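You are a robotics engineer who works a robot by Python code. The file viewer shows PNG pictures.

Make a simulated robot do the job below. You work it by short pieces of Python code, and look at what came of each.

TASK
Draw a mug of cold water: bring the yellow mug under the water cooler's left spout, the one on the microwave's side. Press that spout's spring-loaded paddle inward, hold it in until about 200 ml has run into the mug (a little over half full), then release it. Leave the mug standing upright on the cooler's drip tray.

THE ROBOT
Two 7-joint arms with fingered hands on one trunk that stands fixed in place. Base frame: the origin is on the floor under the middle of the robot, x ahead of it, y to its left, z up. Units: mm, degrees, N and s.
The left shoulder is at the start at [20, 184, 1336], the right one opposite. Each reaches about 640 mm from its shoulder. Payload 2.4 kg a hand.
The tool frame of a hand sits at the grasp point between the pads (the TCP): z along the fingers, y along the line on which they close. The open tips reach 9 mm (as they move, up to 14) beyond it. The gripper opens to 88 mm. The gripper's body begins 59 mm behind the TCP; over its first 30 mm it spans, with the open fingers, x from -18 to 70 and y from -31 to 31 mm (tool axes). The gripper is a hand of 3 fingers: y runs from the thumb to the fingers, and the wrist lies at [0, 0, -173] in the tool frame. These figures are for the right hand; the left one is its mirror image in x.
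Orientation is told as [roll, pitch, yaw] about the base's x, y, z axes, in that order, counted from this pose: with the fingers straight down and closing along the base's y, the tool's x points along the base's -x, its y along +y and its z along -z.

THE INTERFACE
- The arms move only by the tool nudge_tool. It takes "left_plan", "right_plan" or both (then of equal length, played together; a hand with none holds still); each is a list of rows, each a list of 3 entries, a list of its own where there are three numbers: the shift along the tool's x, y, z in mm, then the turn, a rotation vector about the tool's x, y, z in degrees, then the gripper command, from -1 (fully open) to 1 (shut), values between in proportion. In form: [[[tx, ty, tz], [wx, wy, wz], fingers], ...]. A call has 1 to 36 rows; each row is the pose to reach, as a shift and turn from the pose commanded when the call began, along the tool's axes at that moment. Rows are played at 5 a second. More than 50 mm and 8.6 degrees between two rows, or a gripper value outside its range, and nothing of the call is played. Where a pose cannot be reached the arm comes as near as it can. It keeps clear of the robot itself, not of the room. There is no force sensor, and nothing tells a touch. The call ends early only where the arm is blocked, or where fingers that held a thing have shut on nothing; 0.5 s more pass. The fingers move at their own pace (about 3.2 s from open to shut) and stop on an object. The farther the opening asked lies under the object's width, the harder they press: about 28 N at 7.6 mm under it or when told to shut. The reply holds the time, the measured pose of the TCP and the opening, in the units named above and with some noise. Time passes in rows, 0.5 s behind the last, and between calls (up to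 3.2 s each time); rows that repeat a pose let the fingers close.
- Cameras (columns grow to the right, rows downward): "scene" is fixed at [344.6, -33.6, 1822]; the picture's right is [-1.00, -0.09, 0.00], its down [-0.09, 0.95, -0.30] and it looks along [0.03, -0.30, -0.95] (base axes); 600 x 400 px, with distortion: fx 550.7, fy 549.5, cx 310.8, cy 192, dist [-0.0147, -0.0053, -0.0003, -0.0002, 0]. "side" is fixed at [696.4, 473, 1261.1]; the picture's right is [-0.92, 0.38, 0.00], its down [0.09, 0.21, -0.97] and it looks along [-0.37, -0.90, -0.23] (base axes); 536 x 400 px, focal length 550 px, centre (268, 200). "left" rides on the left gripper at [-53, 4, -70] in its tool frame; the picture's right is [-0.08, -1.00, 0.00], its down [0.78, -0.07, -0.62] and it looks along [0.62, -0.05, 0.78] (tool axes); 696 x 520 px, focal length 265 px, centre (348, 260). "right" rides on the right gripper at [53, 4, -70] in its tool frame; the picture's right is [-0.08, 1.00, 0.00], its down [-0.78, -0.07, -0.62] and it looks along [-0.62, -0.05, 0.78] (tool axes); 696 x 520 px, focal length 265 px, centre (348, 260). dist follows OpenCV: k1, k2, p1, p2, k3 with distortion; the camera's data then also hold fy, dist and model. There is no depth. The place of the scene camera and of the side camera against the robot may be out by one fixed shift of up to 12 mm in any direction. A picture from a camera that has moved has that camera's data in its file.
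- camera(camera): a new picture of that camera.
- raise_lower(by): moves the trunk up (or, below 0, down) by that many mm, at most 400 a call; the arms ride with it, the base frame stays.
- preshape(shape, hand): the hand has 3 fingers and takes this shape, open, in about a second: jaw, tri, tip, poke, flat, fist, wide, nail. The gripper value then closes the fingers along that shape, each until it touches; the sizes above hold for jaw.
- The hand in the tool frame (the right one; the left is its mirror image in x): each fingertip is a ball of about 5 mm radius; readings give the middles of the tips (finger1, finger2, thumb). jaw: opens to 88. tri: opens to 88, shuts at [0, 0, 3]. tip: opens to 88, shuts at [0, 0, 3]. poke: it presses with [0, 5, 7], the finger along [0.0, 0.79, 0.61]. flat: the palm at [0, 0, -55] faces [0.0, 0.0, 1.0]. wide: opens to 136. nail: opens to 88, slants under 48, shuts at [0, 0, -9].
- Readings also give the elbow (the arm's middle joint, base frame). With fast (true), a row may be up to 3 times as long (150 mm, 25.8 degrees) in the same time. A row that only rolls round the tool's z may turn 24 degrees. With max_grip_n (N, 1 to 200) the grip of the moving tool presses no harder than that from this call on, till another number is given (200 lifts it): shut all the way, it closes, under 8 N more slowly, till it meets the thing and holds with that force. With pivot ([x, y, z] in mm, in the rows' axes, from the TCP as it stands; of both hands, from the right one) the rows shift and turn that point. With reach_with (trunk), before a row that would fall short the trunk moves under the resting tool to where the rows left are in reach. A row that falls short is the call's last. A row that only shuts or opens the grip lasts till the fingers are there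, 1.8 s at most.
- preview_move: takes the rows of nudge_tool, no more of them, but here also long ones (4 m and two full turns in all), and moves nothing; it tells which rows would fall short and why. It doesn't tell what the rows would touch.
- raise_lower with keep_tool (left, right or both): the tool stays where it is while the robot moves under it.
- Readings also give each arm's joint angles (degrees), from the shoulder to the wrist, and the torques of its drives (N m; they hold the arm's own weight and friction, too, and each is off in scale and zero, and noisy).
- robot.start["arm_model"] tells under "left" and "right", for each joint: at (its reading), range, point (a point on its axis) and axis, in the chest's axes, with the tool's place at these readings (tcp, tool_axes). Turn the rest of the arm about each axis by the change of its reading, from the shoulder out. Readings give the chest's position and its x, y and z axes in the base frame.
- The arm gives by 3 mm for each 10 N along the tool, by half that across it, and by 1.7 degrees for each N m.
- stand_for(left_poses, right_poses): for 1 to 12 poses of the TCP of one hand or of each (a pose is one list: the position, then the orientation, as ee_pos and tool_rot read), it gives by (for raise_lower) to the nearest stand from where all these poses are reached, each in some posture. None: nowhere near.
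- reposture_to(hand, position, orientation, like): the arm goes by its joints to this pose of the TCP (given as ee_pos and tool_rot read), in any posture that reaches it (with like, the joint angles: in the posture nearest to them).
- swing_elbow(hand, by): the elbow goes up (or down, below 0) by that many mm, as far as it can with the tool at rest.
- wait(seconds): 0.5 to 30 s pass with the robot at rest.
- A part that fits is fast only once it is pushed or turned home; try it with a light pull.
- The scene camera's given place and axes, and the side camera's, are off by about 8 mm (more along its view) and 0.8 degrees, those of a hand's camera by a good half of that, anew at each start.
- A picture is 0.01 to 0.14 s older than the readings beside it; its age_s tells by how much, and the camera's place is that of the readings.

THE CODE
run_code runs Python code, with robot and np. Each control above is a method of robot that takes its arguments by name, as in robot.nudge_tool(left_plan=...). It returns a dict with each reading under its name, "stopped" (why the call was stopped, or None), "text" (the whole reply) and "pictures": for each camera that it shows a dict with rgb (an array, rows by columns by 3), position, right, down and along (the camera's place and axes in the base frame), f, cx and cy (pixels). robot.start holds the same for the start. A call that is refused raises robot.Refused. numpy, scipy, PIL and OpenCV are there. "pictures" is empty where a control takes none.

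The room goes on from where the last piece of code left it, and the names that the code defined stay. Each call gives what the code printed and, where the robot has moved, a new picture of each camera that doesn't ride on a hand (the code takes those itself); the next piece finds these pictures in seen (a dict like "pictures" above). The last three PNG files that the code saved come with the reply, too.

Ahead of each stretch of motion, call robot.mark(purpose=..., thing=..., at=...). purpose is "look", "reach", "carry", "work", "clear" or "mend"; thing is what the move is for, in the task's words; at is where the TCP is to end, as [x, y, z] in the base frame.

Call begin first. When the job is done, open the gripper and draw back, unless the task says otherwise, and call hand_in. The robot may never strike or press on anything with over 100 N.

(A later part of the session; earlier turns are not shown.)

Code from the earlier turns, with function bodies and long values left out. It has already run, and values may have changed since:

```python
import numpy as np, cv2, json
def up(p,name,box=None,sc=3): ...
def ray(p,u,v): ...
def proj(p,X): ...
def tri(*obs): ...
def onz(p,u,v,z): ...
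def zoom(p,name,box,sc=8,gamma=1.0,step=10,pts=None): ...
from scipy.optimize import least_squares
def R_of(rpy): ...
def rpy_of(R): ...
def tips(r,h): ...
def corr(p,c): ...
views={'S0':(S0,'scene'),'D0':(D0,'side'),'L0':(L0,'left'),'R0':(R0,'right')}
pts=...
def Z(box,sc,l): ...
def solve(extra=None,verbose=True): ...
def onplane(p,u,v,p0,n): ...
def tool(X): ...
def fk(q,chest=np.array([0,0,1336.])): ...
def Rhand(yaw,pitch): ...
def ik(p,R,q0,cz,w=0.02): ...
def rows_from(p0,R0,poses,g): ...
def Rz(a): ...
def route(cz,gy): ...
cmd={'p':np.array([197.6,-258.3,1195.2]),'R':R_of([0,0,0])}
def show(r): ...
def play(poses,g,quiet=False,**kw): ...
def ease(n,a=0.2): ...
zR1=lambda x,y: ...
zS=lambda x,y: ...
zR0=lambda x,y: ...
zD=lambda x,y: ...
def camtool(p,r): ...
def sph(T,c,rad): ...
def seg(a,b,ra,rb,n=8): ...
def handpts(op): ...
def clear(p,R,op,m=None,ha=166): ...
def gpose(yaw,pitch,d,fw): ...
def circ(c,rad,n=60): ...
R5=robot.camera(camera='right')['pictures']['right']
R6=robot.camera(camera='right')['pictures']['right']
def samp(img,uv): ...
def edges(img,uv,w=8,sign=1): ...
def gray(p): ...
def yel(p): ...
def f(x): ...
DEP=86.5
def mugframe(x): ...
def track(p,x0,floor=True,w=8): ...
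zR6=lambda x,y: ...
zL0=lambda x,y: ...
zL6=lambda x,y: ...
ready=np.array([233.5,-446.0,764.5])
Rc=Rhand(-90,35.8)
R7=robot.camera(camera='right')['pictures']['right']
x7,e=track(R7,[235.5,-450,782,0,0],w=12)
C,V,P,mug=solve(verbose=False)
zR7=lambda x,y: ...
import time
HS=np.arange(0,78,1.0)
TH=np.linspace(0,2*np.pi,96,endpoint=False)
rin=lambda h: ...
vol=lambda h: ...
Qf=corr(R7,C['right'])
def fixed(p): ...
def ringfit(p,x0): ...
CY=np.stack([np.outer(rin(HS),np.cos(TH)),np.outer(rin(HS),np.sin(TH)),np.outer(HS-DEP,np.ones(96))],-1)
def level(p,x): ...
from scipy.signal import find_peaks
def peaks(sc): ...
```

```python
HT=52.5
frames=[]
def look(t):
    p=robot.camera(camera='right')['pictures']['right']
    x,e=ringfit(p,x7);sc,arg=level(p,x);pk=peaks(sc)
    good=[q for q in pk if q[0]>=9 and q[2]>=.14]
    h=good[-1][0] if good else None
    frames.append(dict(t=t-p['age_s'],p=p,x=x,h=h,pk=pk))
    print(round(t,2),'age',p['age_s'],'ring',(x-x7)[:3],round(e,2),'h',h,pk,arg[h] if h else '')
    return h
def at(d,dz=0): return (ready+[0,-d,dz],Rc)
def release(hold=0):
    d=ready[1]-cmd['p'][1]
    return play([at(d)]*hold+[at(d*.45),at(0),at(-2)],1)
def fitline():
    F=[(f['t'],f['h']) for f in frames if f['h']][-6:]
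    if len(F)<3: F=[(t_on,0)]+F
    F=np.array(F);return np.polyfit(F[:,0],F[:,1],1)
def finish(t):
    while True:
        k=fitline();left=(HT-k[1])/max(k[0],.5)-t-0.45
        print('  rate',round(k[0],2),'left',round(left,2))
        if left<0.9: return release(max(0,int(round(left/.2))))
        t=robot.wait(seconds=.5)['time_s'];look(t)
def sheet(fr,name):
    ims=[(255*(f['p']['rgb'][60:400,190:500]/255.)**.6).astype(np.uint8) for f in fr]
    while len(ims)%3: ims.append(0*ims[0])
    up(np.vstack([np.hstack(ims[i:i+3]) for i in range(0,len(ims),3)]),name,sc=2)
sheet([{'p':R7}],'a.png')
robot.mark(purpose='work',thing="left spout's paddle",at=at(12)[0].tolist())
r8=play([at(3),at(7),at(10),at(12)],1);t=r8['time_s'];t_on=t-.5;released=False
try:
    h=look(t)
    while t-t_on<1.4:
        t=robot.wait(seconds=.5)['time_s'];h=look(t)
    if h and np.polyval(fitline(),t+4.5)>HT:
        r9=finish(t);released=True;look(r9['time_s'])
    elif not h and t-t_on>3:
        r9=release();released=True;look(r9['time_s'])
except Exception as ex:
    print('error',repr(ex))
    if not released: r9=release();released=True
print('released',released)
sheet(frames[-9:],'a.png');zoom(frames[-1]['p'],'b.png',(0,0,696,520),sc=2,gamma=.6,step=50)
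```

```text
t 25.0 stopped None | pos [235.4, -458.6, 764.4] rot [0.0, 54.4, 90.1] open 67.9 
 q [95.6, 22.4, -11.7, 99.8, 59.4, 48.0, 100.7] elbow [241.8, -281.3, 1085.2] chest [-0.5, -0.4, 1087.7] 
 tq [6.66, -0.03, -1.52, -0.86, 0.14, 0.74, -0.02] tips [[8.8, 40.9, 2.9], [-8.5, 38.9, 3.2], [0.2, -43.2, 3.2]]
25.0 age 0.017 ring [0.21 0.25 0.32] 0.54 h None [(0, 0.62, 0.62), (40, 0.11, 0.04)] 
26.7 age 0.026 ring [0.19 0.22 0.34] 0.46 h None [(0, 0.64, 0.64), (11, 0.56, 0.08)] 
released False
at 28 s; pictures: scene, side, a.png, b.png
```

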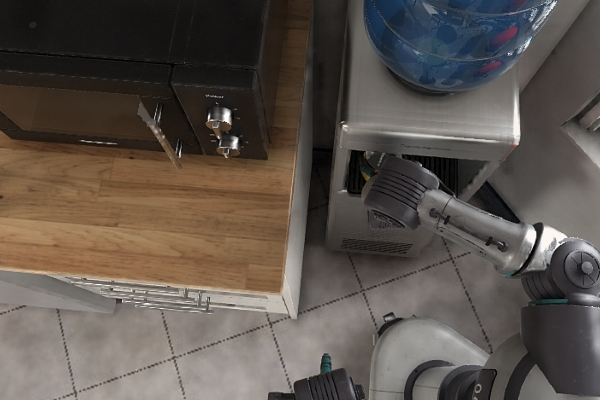

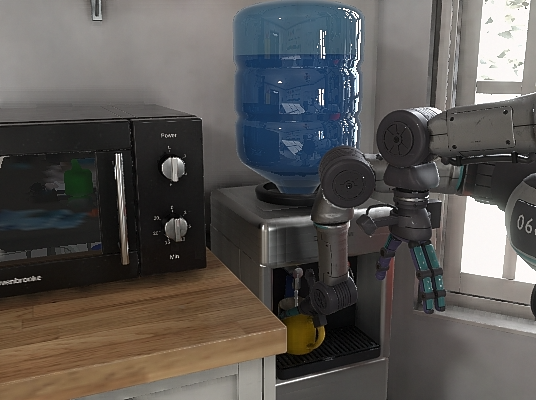

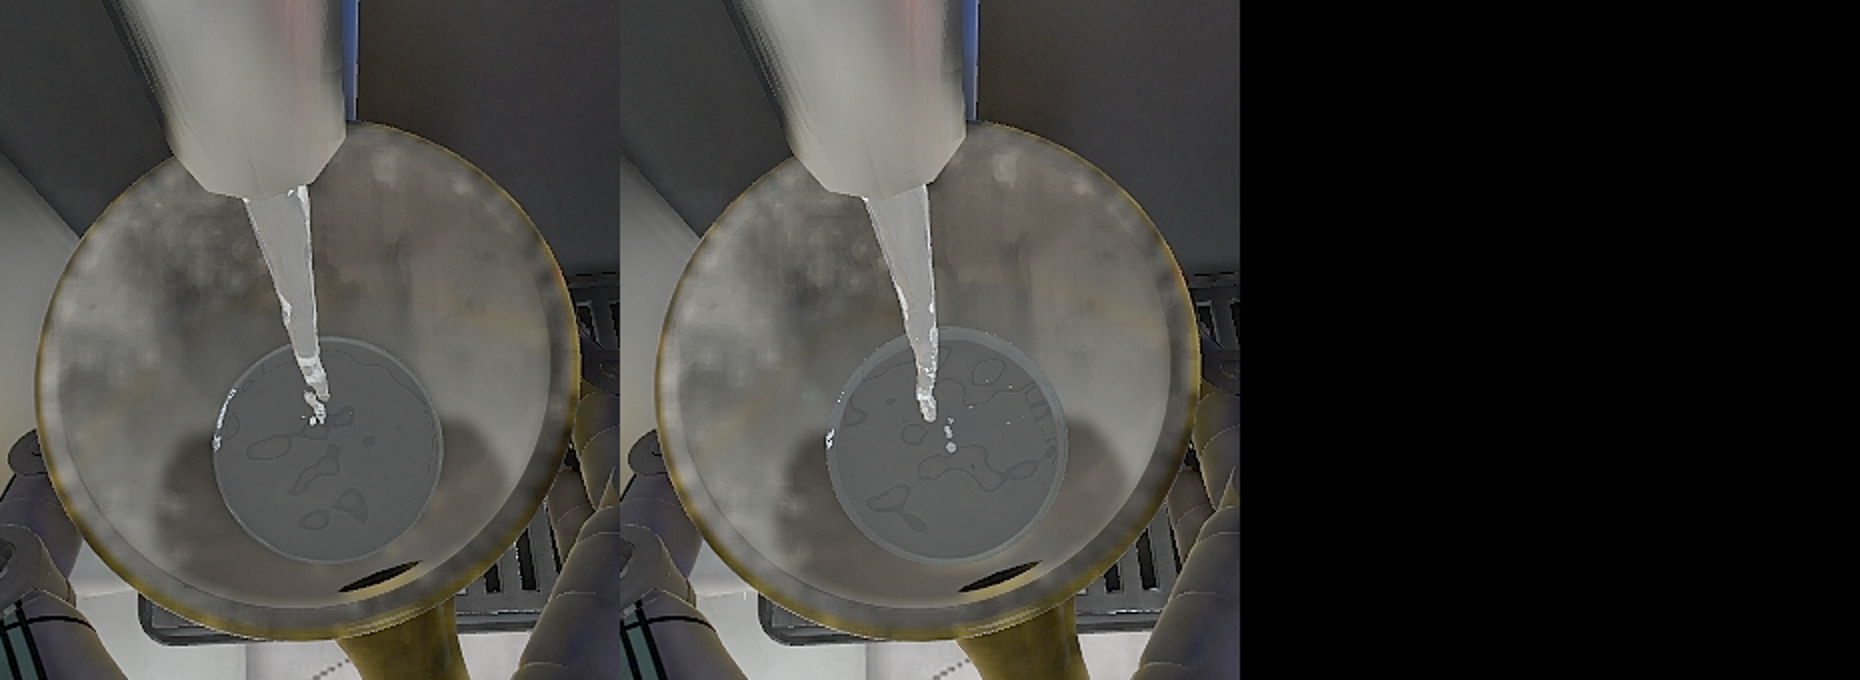

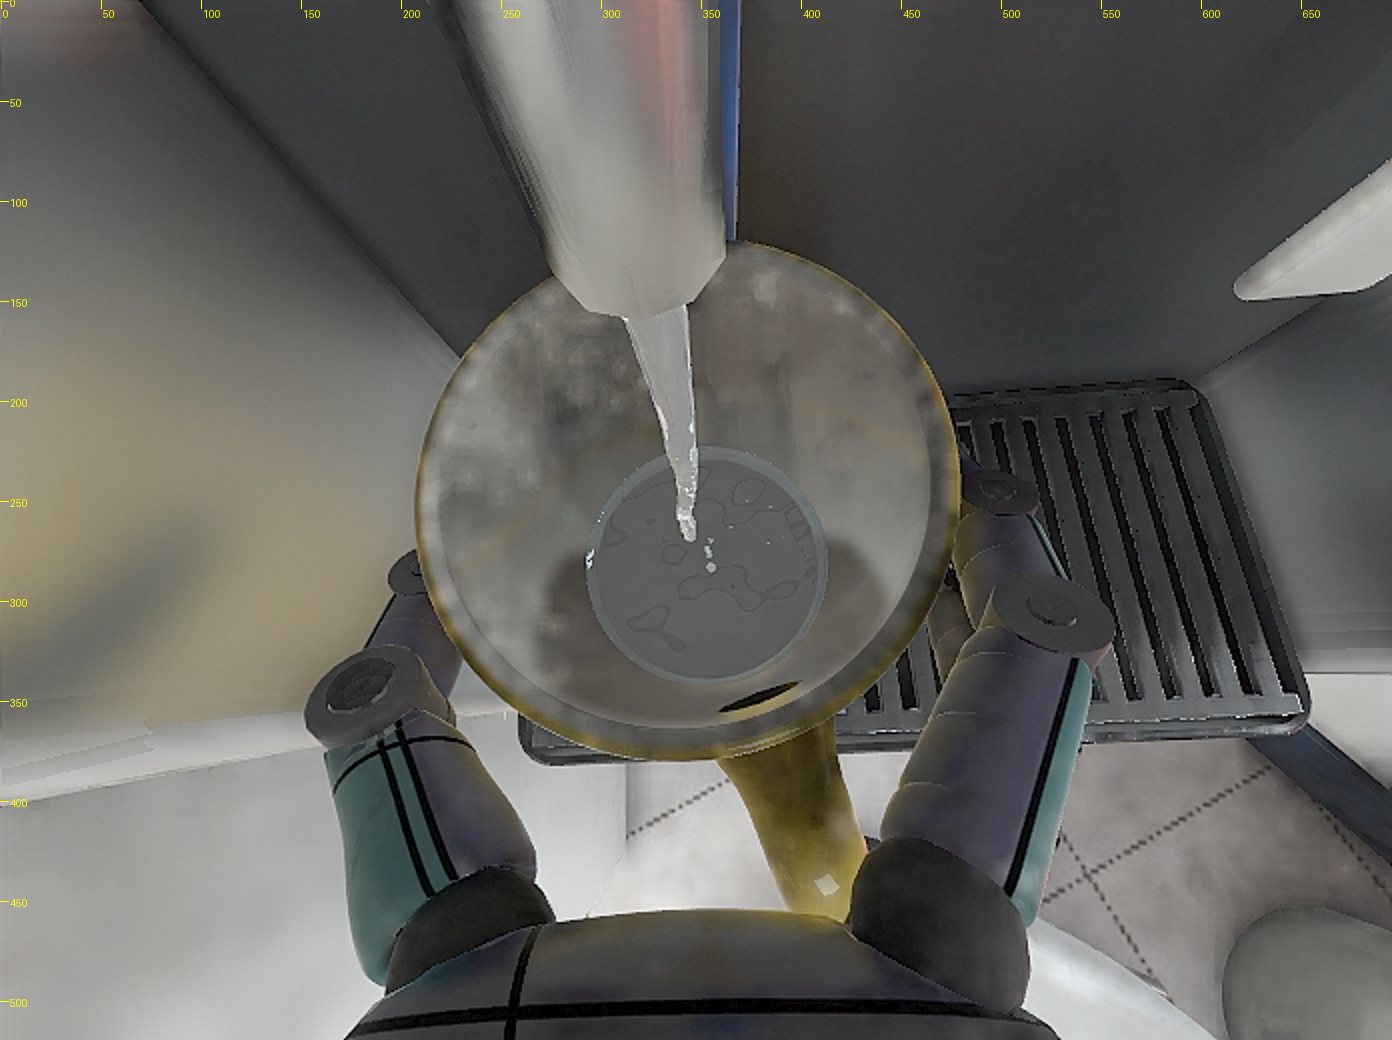

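```python
HT=53.0
data=[(25.0,2.8),(26.7,11)]
gap=1.2
try:
    look(27.9)
    tprev=None
    for it in range(8):
        t=robot.wait(seconds=.5)['time_s'];look(t)
        if tprev: gap=t-tprev-.55
        tprev=t
        k=np.polyfit(*np.array(data).T,1);pred=np.polyval(k,t)
        c=[q for q in frames[-1]['pk'] if abs(q[0]-pred)<9 and q[2]>=.08]
        if c: data.append((t,max(c,key=lambda q:q[2])[0]))
        k=np.polyfit(*np.array(data).T,1);tstop=np.clip((HT-k[1])/k[0],32.5,39)
        left=tstop-t-gap-0.4
        print('   rate',k[0].round(2),'tstop',tstop.round(2),'gap',round(gap,2),'left',left.round(2))
        if left<gap+.55: break
except Exception as ex:
    print('error',repr(ex));left=0
r9=release(max(0,int(round(left/.2))));look(r9['time_s'])
print(data)
sheet(frames[-6:],'a.png');zoom(frames[-1]['p'],'b.png',(0,0,696,520),sc=2,gamma=.6,step=50)
```

```text
27.9 age 0.016 ring [0.17 0.29 0.42] 0.57 h 27 [(4, 0.61, 0.58), (22, 0.42, 0.07), (27, 0.55, 0.3), (65, 0.07, 0.04), (74, 0.14, 0.04)] [-1.  0.]
32.7 age 0.025 ring [0.19 0.19 0.38] 0.46 h 35 [(2, 0.64, 0.61), (35, 0.53, 0.35)] [-1.  0.]
   rate 4.13 tstop 37.02 gap 1.2 left 2.72
34.3 age 0.029 ring [0.19 0.23 0.32] 0.52 h 40 [(4, 0.64, 0.62), (40, 0.45, 0.25), (62, 0.09, 0.05)] [-1.5  0. ]
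   rate 4.0 tstop 37.37 gap 1.05 left 1.62
35.8 age 0.034 ring [0.19 0.25 0.27] 0.42 h 45 [(12, 0.58, 0.56), (45, 0.5, 0.31), (74, 0.14, 0.04)] [-1.  0.]
   rate 3.91 tstop 37.61 gap 0.95 left 0.46
t 38.3 stopped None | pos [233.5, -444.0, 764.9] rot [0.0, 54.4, 90.1] open 67.9 
 q [95.9, 20.9, -10.2, 102.0, 60.4, 49.9, 101.8] elbow [241.6, -275.9, 1084.0] chest [-0.4, -0.6, 1087.7] 
 tq [7.73, -0.91, -1.4, -0.35, 0.19, 0.96, 0.02] tips [[8.8, 40.9, 2.9], [-8.5, 38.9, 3.2], [0.2, -43.2, 3.2]]
38.3 age 0.047 ring [ 0.24  0.1  -0.02] 0.51 h 53 [(8, 0.74, 0.6), (53, 0.63, 0.46)] [0.5 0.6]
[(25.0, 2.8), (26.7, 11), (32.7, 35), (34.3, 40), (35.8, 45)]
at 38 s; pictures: scene, side, a.png, b.png
```

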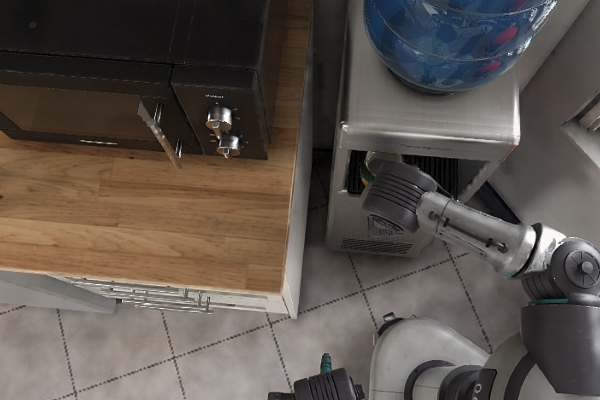

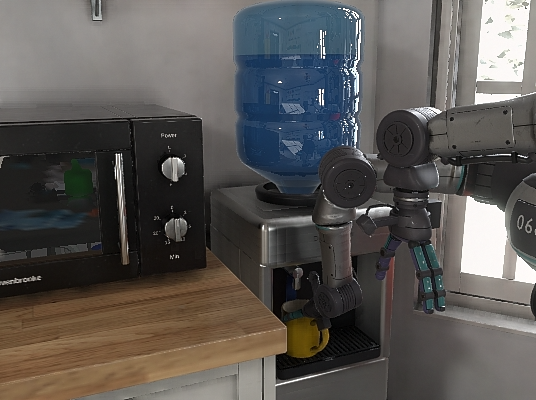

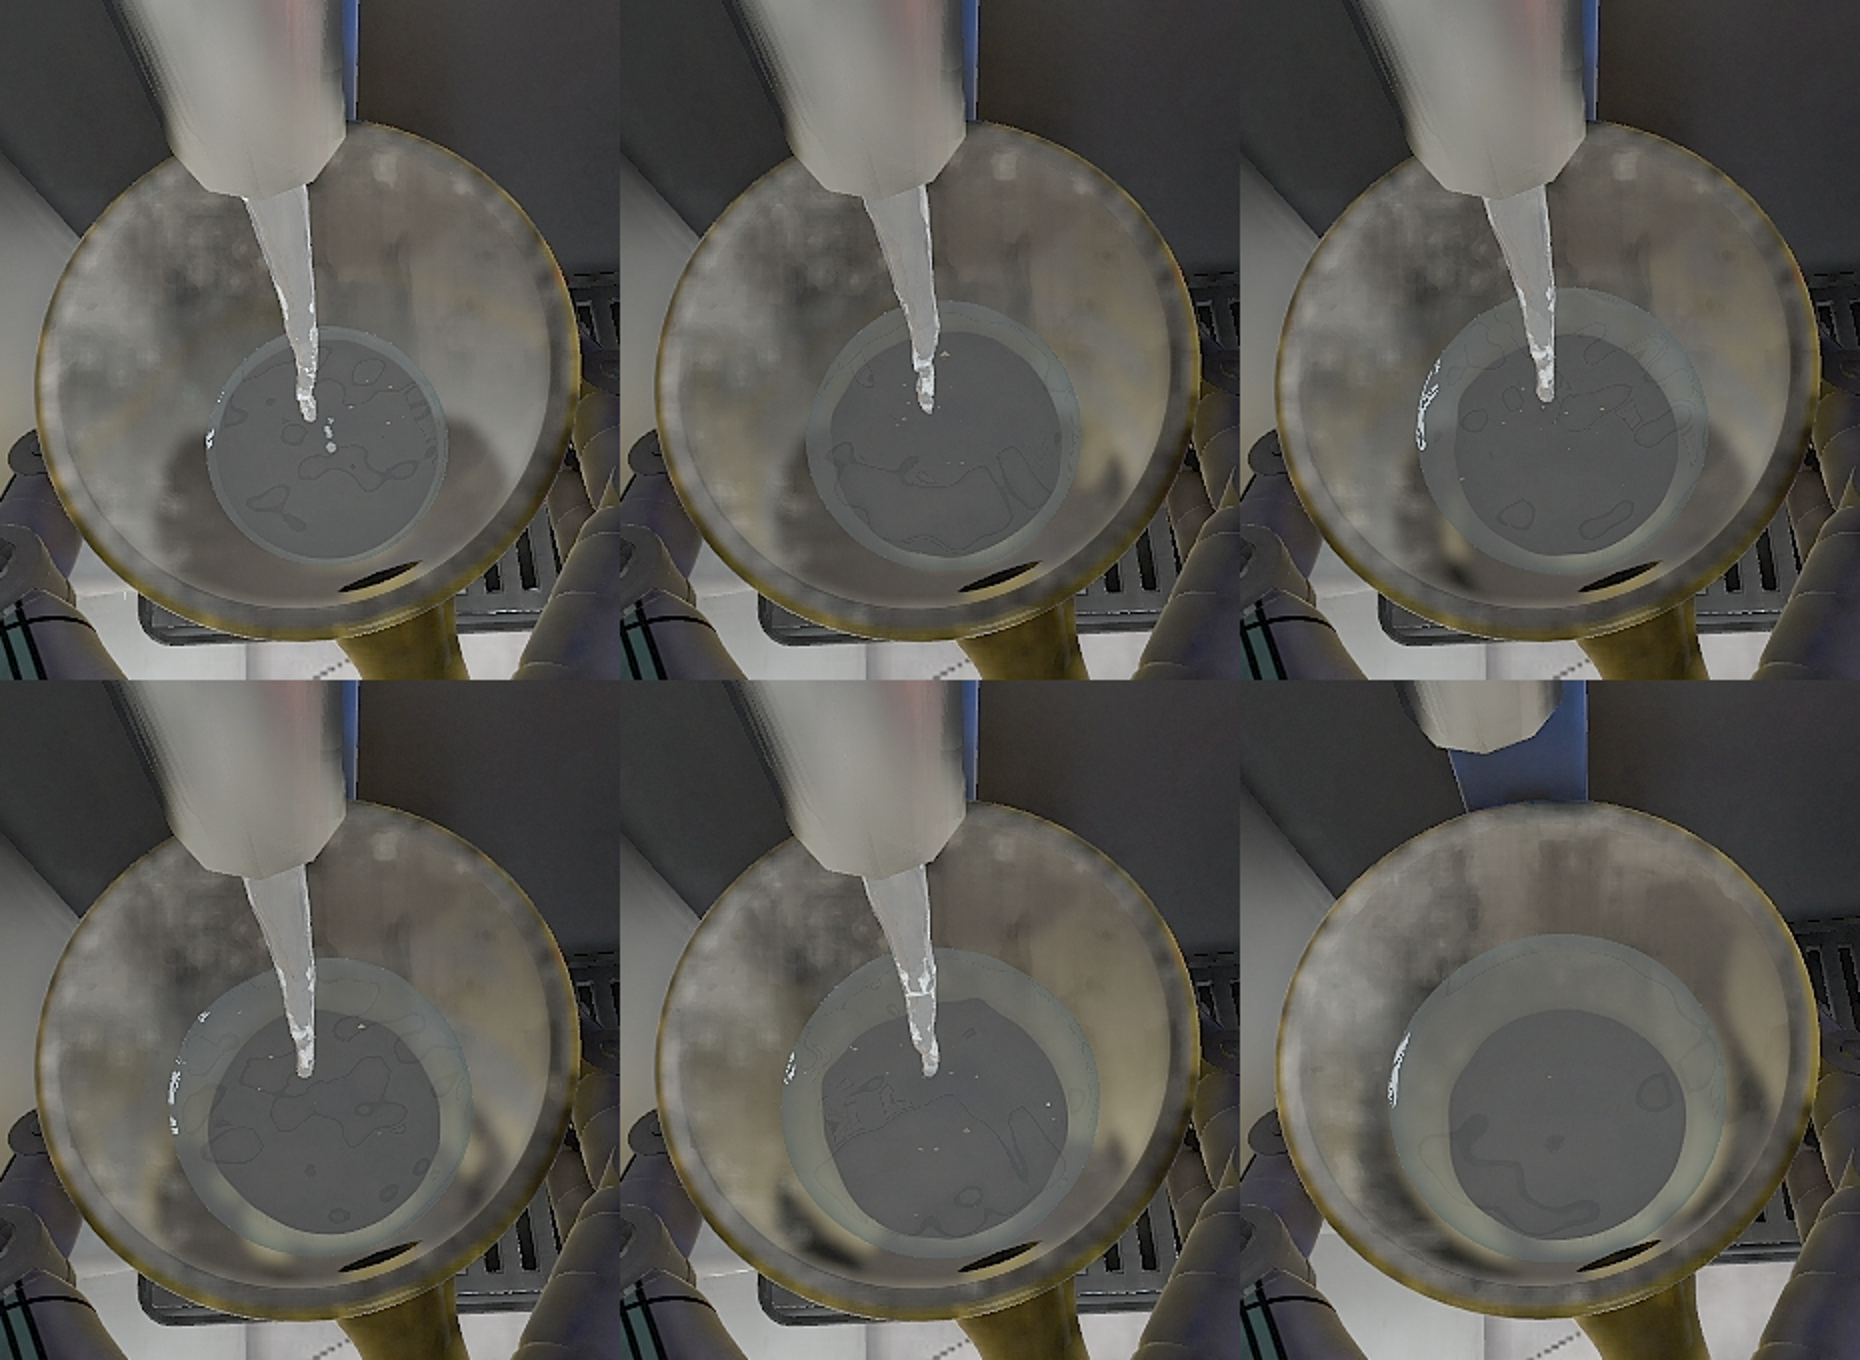

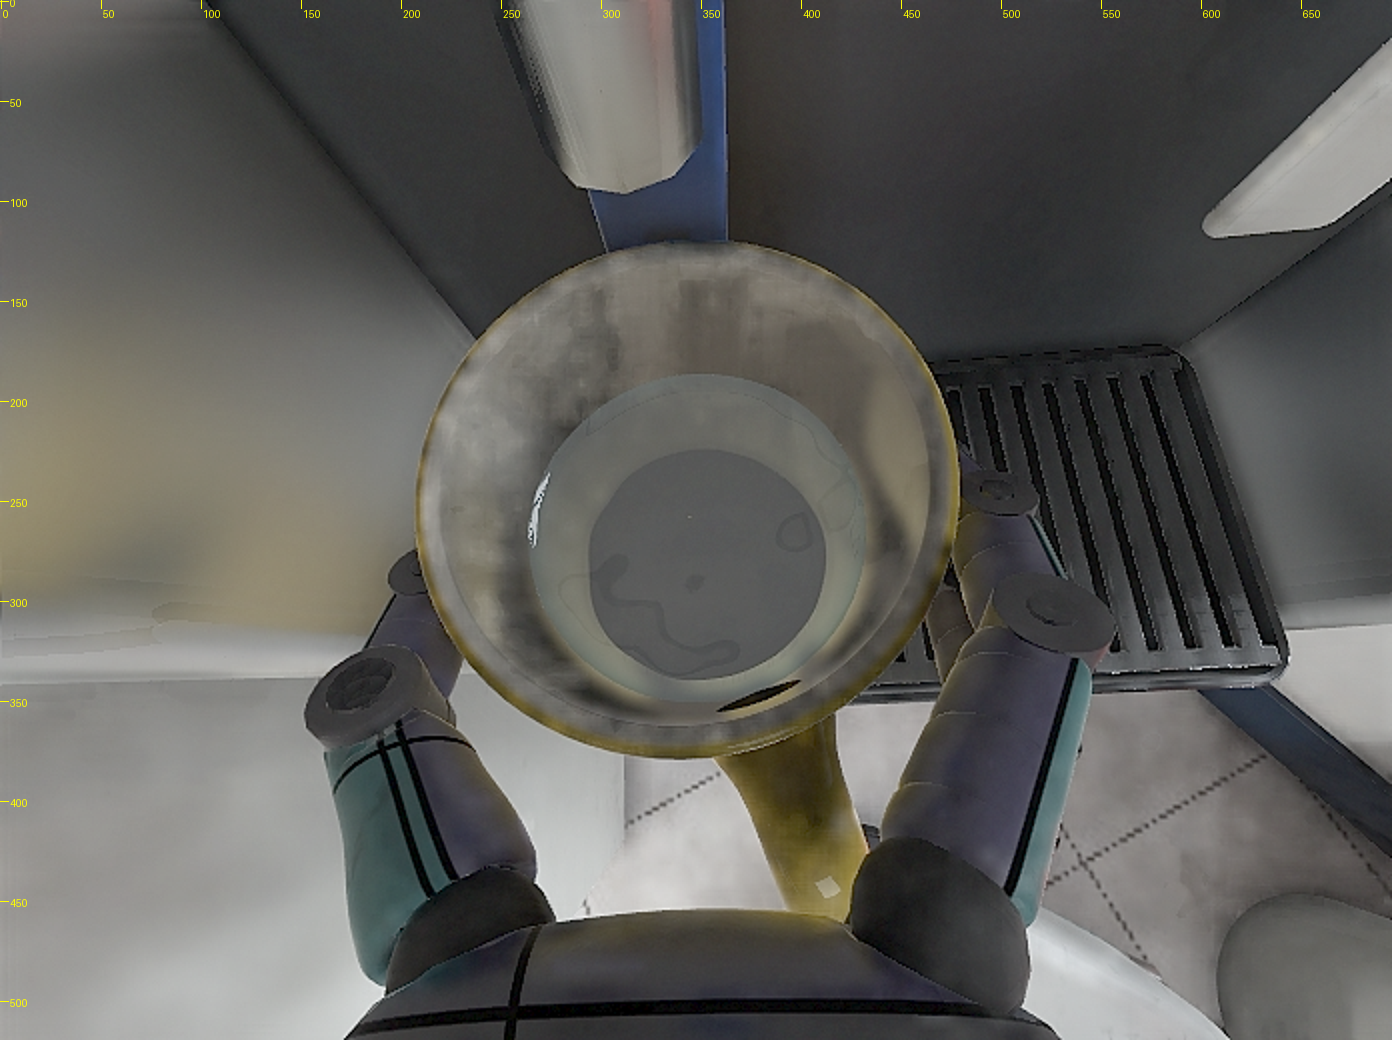

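```python
robot.mark(purpose='carry',thing='yellow mug',at=at(-2,-6)[0].tolist())
r10=play([at(-2,-2),at(-2,-4),at(-2,-5.2),at(-2,-6)],1)
look(r10['time_s']);R10=frames[-1]['p']
print(R10['position'],frames[-2]['p']['position'],R7['position'])
zoom(R10,'a.png',(0,0,696,520),sc=2,gamma=.6,step=50)
D10=robot.camera(camera='side')['pictures']['side'];zoom(D10,'b.png',(250,240,390,390),sc=8,gamma=0.55)
```

```text
t 39.3 stopped None | pos [235.2, -443.5, 757.3] rot [0.0, 54.4, 90.1] open 67.9 
 q [94.4, 20.8, -9.6, 100.4, 60.9, 49.8, 101.6] elbow [243.8, -274.0, 1079.0] chest [-0.4, -0.6, 1087.7] 
 tq [7.16, -0.33, -1.45, -0.69, 0.16, 0.9, 0.02] tips [[8.8, 40.9, 2.9], [-8.5, 38.9, 3.2], [0.2, -43.2, 3.2]]
39.3 age 0.034 ring [ 0.26  0.14 -0.07] 0.55 h 52 [(9, 0.83, 0.68), (52, 0.61, 0.45)] [-0.5 -0.6]
[ 229.8 -418.3  840. ] [ 228.  -418.7  847.5] [ 229.3 -420.2  847.2]
at 39 s; pictures: scene, side, a.png, b.png
```

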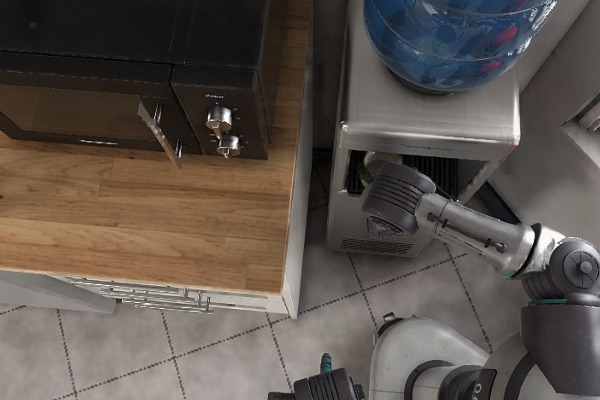

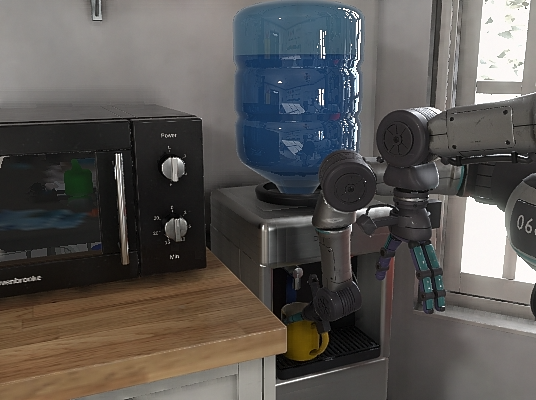

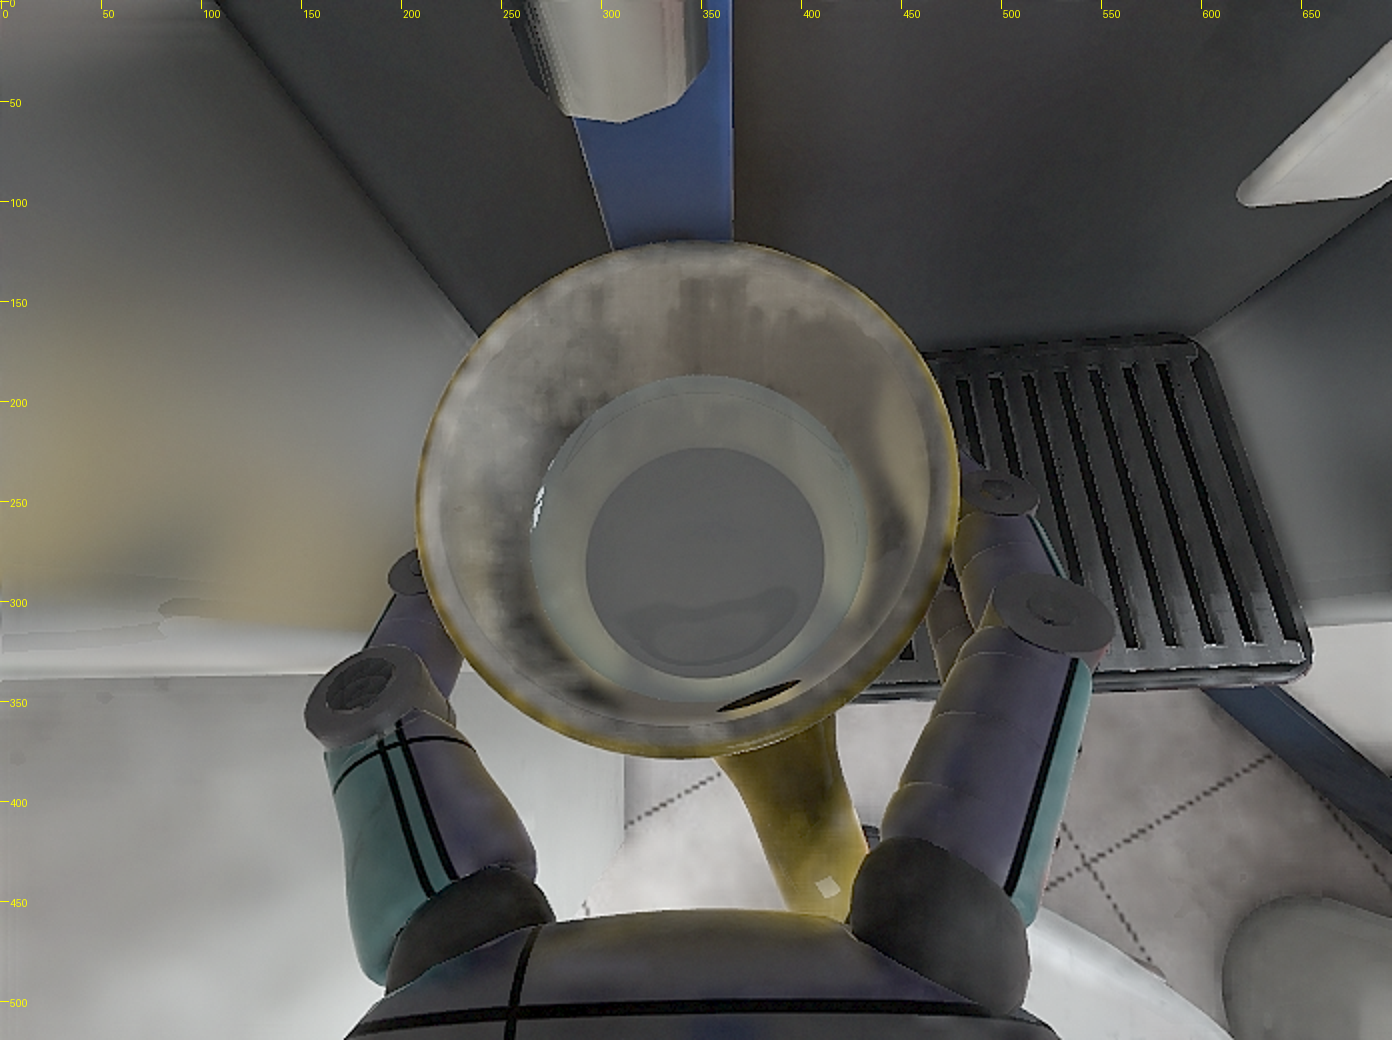

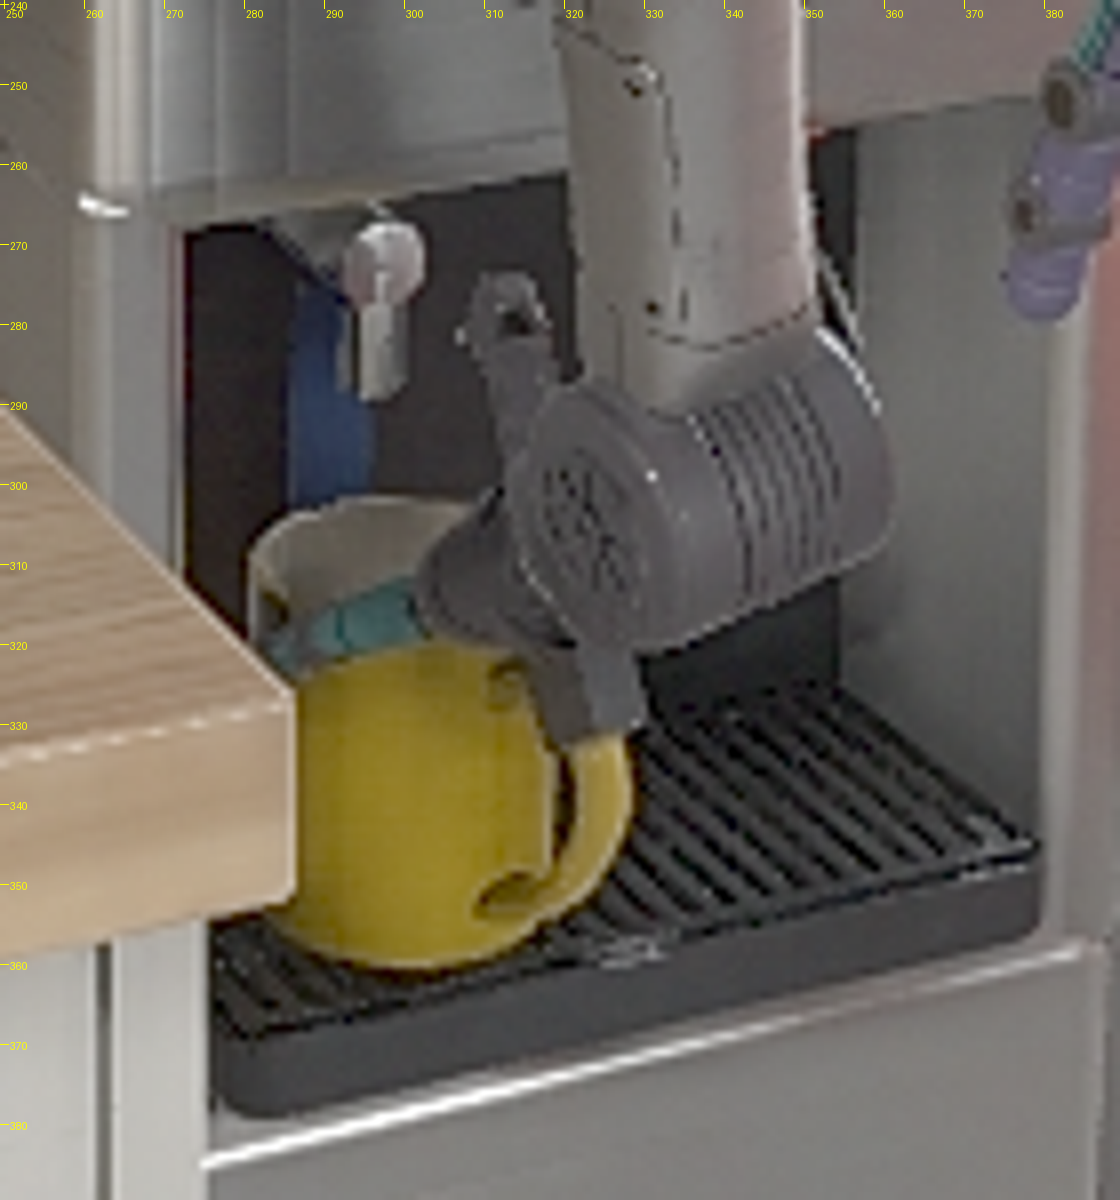

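```python
robot.mark(purpose='carry',thing='yellow mug',at=at(-2,-8)[0].tolist())
for dz in(-7.8,-9.3,-10.8):
    r11=play([at(-2,dz)],1)
    if r11['right_joint torques'][5]<0.55 or r11['stopped']: break
print(dz);look(r11['time_s']);R11=frames[-1]['p'];print(R11['position'])
zoom(R11,'a.png',(0,0,696,520),sc=2,gamma=.6,step=50)
```

```text
t 39.8 stopped None | pos [235.0, -445.3, 755.4] rot [-0.1, 54.4, 90.0] open 67.9 
 q [94.0, 20.9, -9.5, 99.9, 61.0, 49.7, 101.4] elbow [241.5, -273.8, 1078.5] chest [-0.4, -0.7, 1087.7] 
 tq [7.2, -0.12, -1.41, -0.64, 0.16, 0.94, 0.02] tips [[8.8, 40.9, 2.9], [-8.5, 38.9, 3.2], [0.2, -43.2, 3.2]]
t 40.5 stopped None | pos [234.4, -443.9, 754.2] rot [0.0, 54.4, 90.0] open 67.9 
 q [93.6, 21.0, -9.4, 99.5, 61.0, 49.7, 101.4] elbow [243.0, -274.4, 1074.9] chest [-0.4, -0.5, 1087.7] 
 tq [6.77, -0.46, -1.17, -0.05, 0.15, 0.65, 0.06] tips [[8.8, 40.9, 2.9], [-8.5, 38.9, 3.2], [0.2, -43.2, 3.2]]
t 41.0 stopped None | pos [234.3, -443.8, 753.8] rot [0.1, 54.5, 90.0] open 67.4 
 q [93.4, 20.9, -9.3, 99.3, 61.1, 49.8, 101.4] elbow [241.0, -276.1, 1072.8] chest [-0.5, -0.4, 1087.8] 
 tq [5.74, -0.39, -0.13, 0.6, 0.11, -0.17, 0.06] tips [[8.8, 40.9, 2.9], [-8.2, 38.5, 4.6], [0.2, -43.2, 3.2]]
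-10.8
41.0 age 0.022 ring [0.54 0.08 0.4 ] 0.6 h 51 [(12, 0.82, 0.68), (51, 0.59, 0.43)] [0.  0.6]
[ 228.9 -419.6  838.4]
at 41 s; pictures: scene, side, a.png
```

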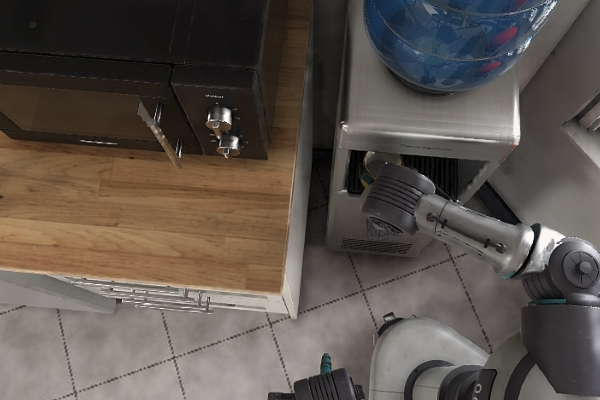

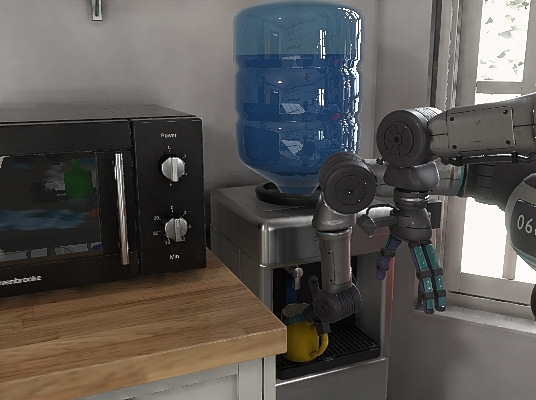

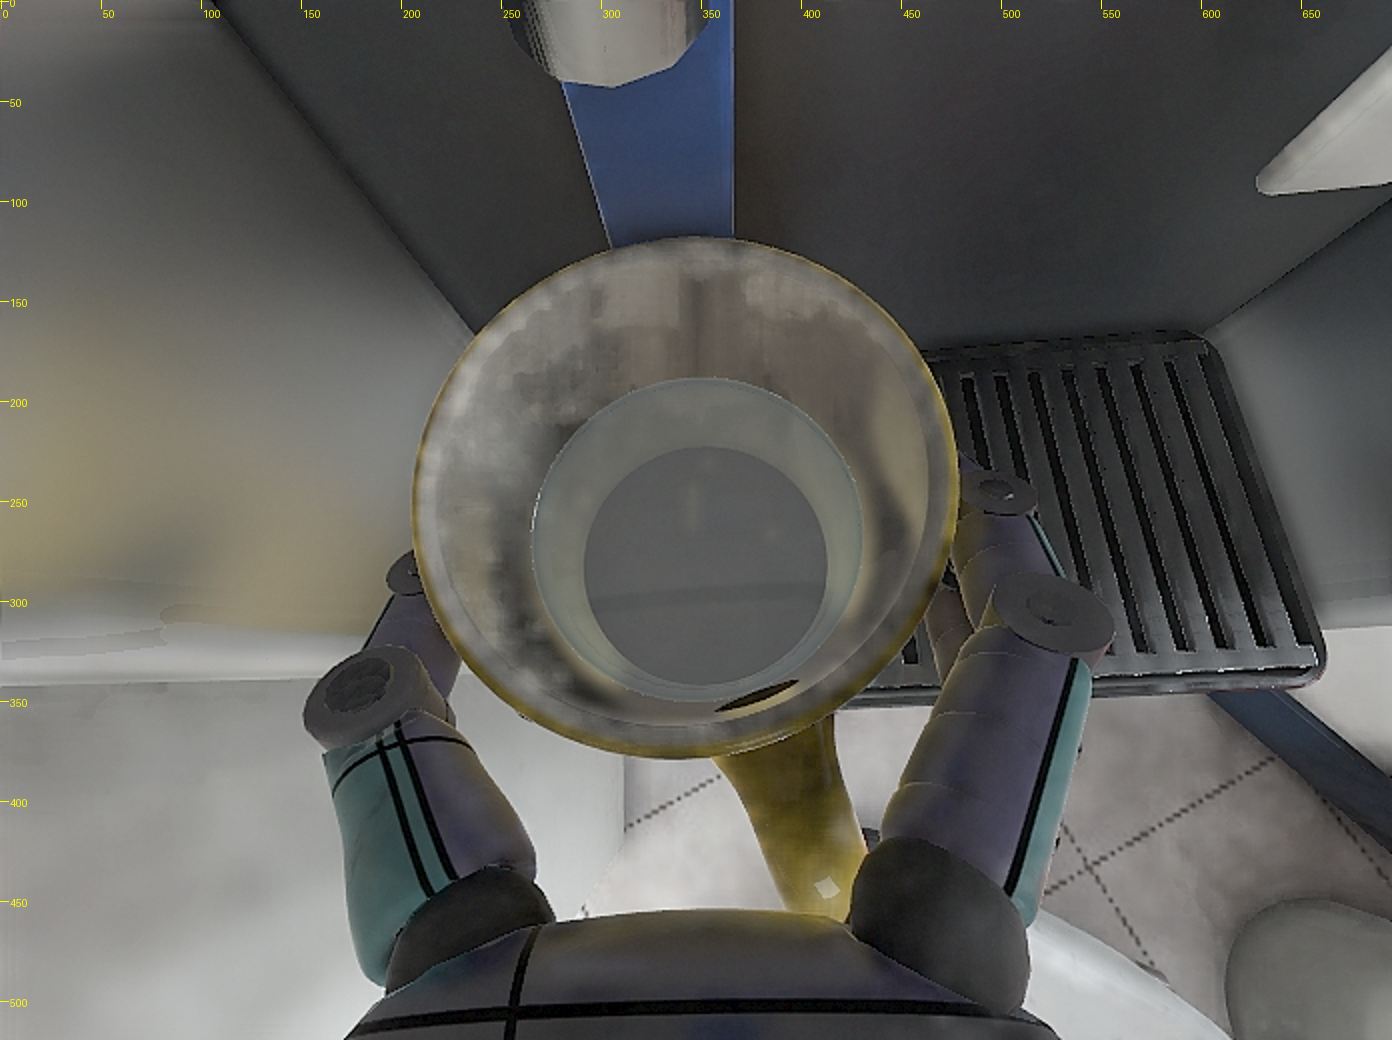

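```python
p0=cmd['p'].copy();end=p0-150*Rc[:,2]
robot.mark(purpose='clear',thing='yellow mug',at=end.round().tolist())
r12=play([(p0,Rc)],-0.40)
R12=robot.camera(camera='right')['pictures']['right'];zoom(R12,'a.png',(0,0,696,520),sc=2,gamma=.6,step=50)
print(ringfit(R12,x7)[0]-x7)
if r12['right_opening']>88 and not r12['stopped']:
    ds=[4,14,30,52,78,104,126,142,150]
    r13=play([(p0-d*Rc[:,2],Rc) for d in ds],[-.4]*5+[-1]*4)
    R13=robot.camera(camera='right')['pictures']['right'];zoom(R13,'b.png',(0,0,696,520),sc=2,gamma=.6,step=50)
    D13=robot.camera(camera='side')['pictures']['side'];zoom(D13,'c.png',(250,240,390,390),sc=8,gamma=0.55)
```

```text
t 42.5 stopped None | pos [235.1, -445.0, 752.9] rot [0.1, 54.5, 90.1] open 94.2 
 q [93.1, 21.0, -9.2, 98.9, 61.1, 49.7, 101.3] elbow [244.9, -273.6, 1072.7] chest [-0.6, -0.3, 1087.7] 
 tq [6.42, -0.21, -0.72, -0.38, 0.06, 0.22, 0.0] tips [[7.7, 53.3, 0.9], [-8.3, 53.0, 1.3], [-0.3, -53.8, -0.6]]
[0.6  0.01 1.69 0.   0.  ]
t 44.7 stopped None | pos [234.8, -322.6, 840.5] rot [0.1, 54.5, 90.2] open 136.1 
 q [114.1, 5.3, 3.9, 124.7, 80.9, 61.3, 101.7] elbow [249.3, -207.5, 1163.5] chest [-0.6, -0.3, 1088.2] 
 tq [6.63, -0.64, 0.15, -0.02, 0.12, 0.27, 0.0] tips [[7.7, 69.9, -10.9], [-8.7, 70.2, -11.3], [1.1, -73.2, -15.6]]
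at 45 s; pictures: scene, side, a.png, b.png, c.png
```

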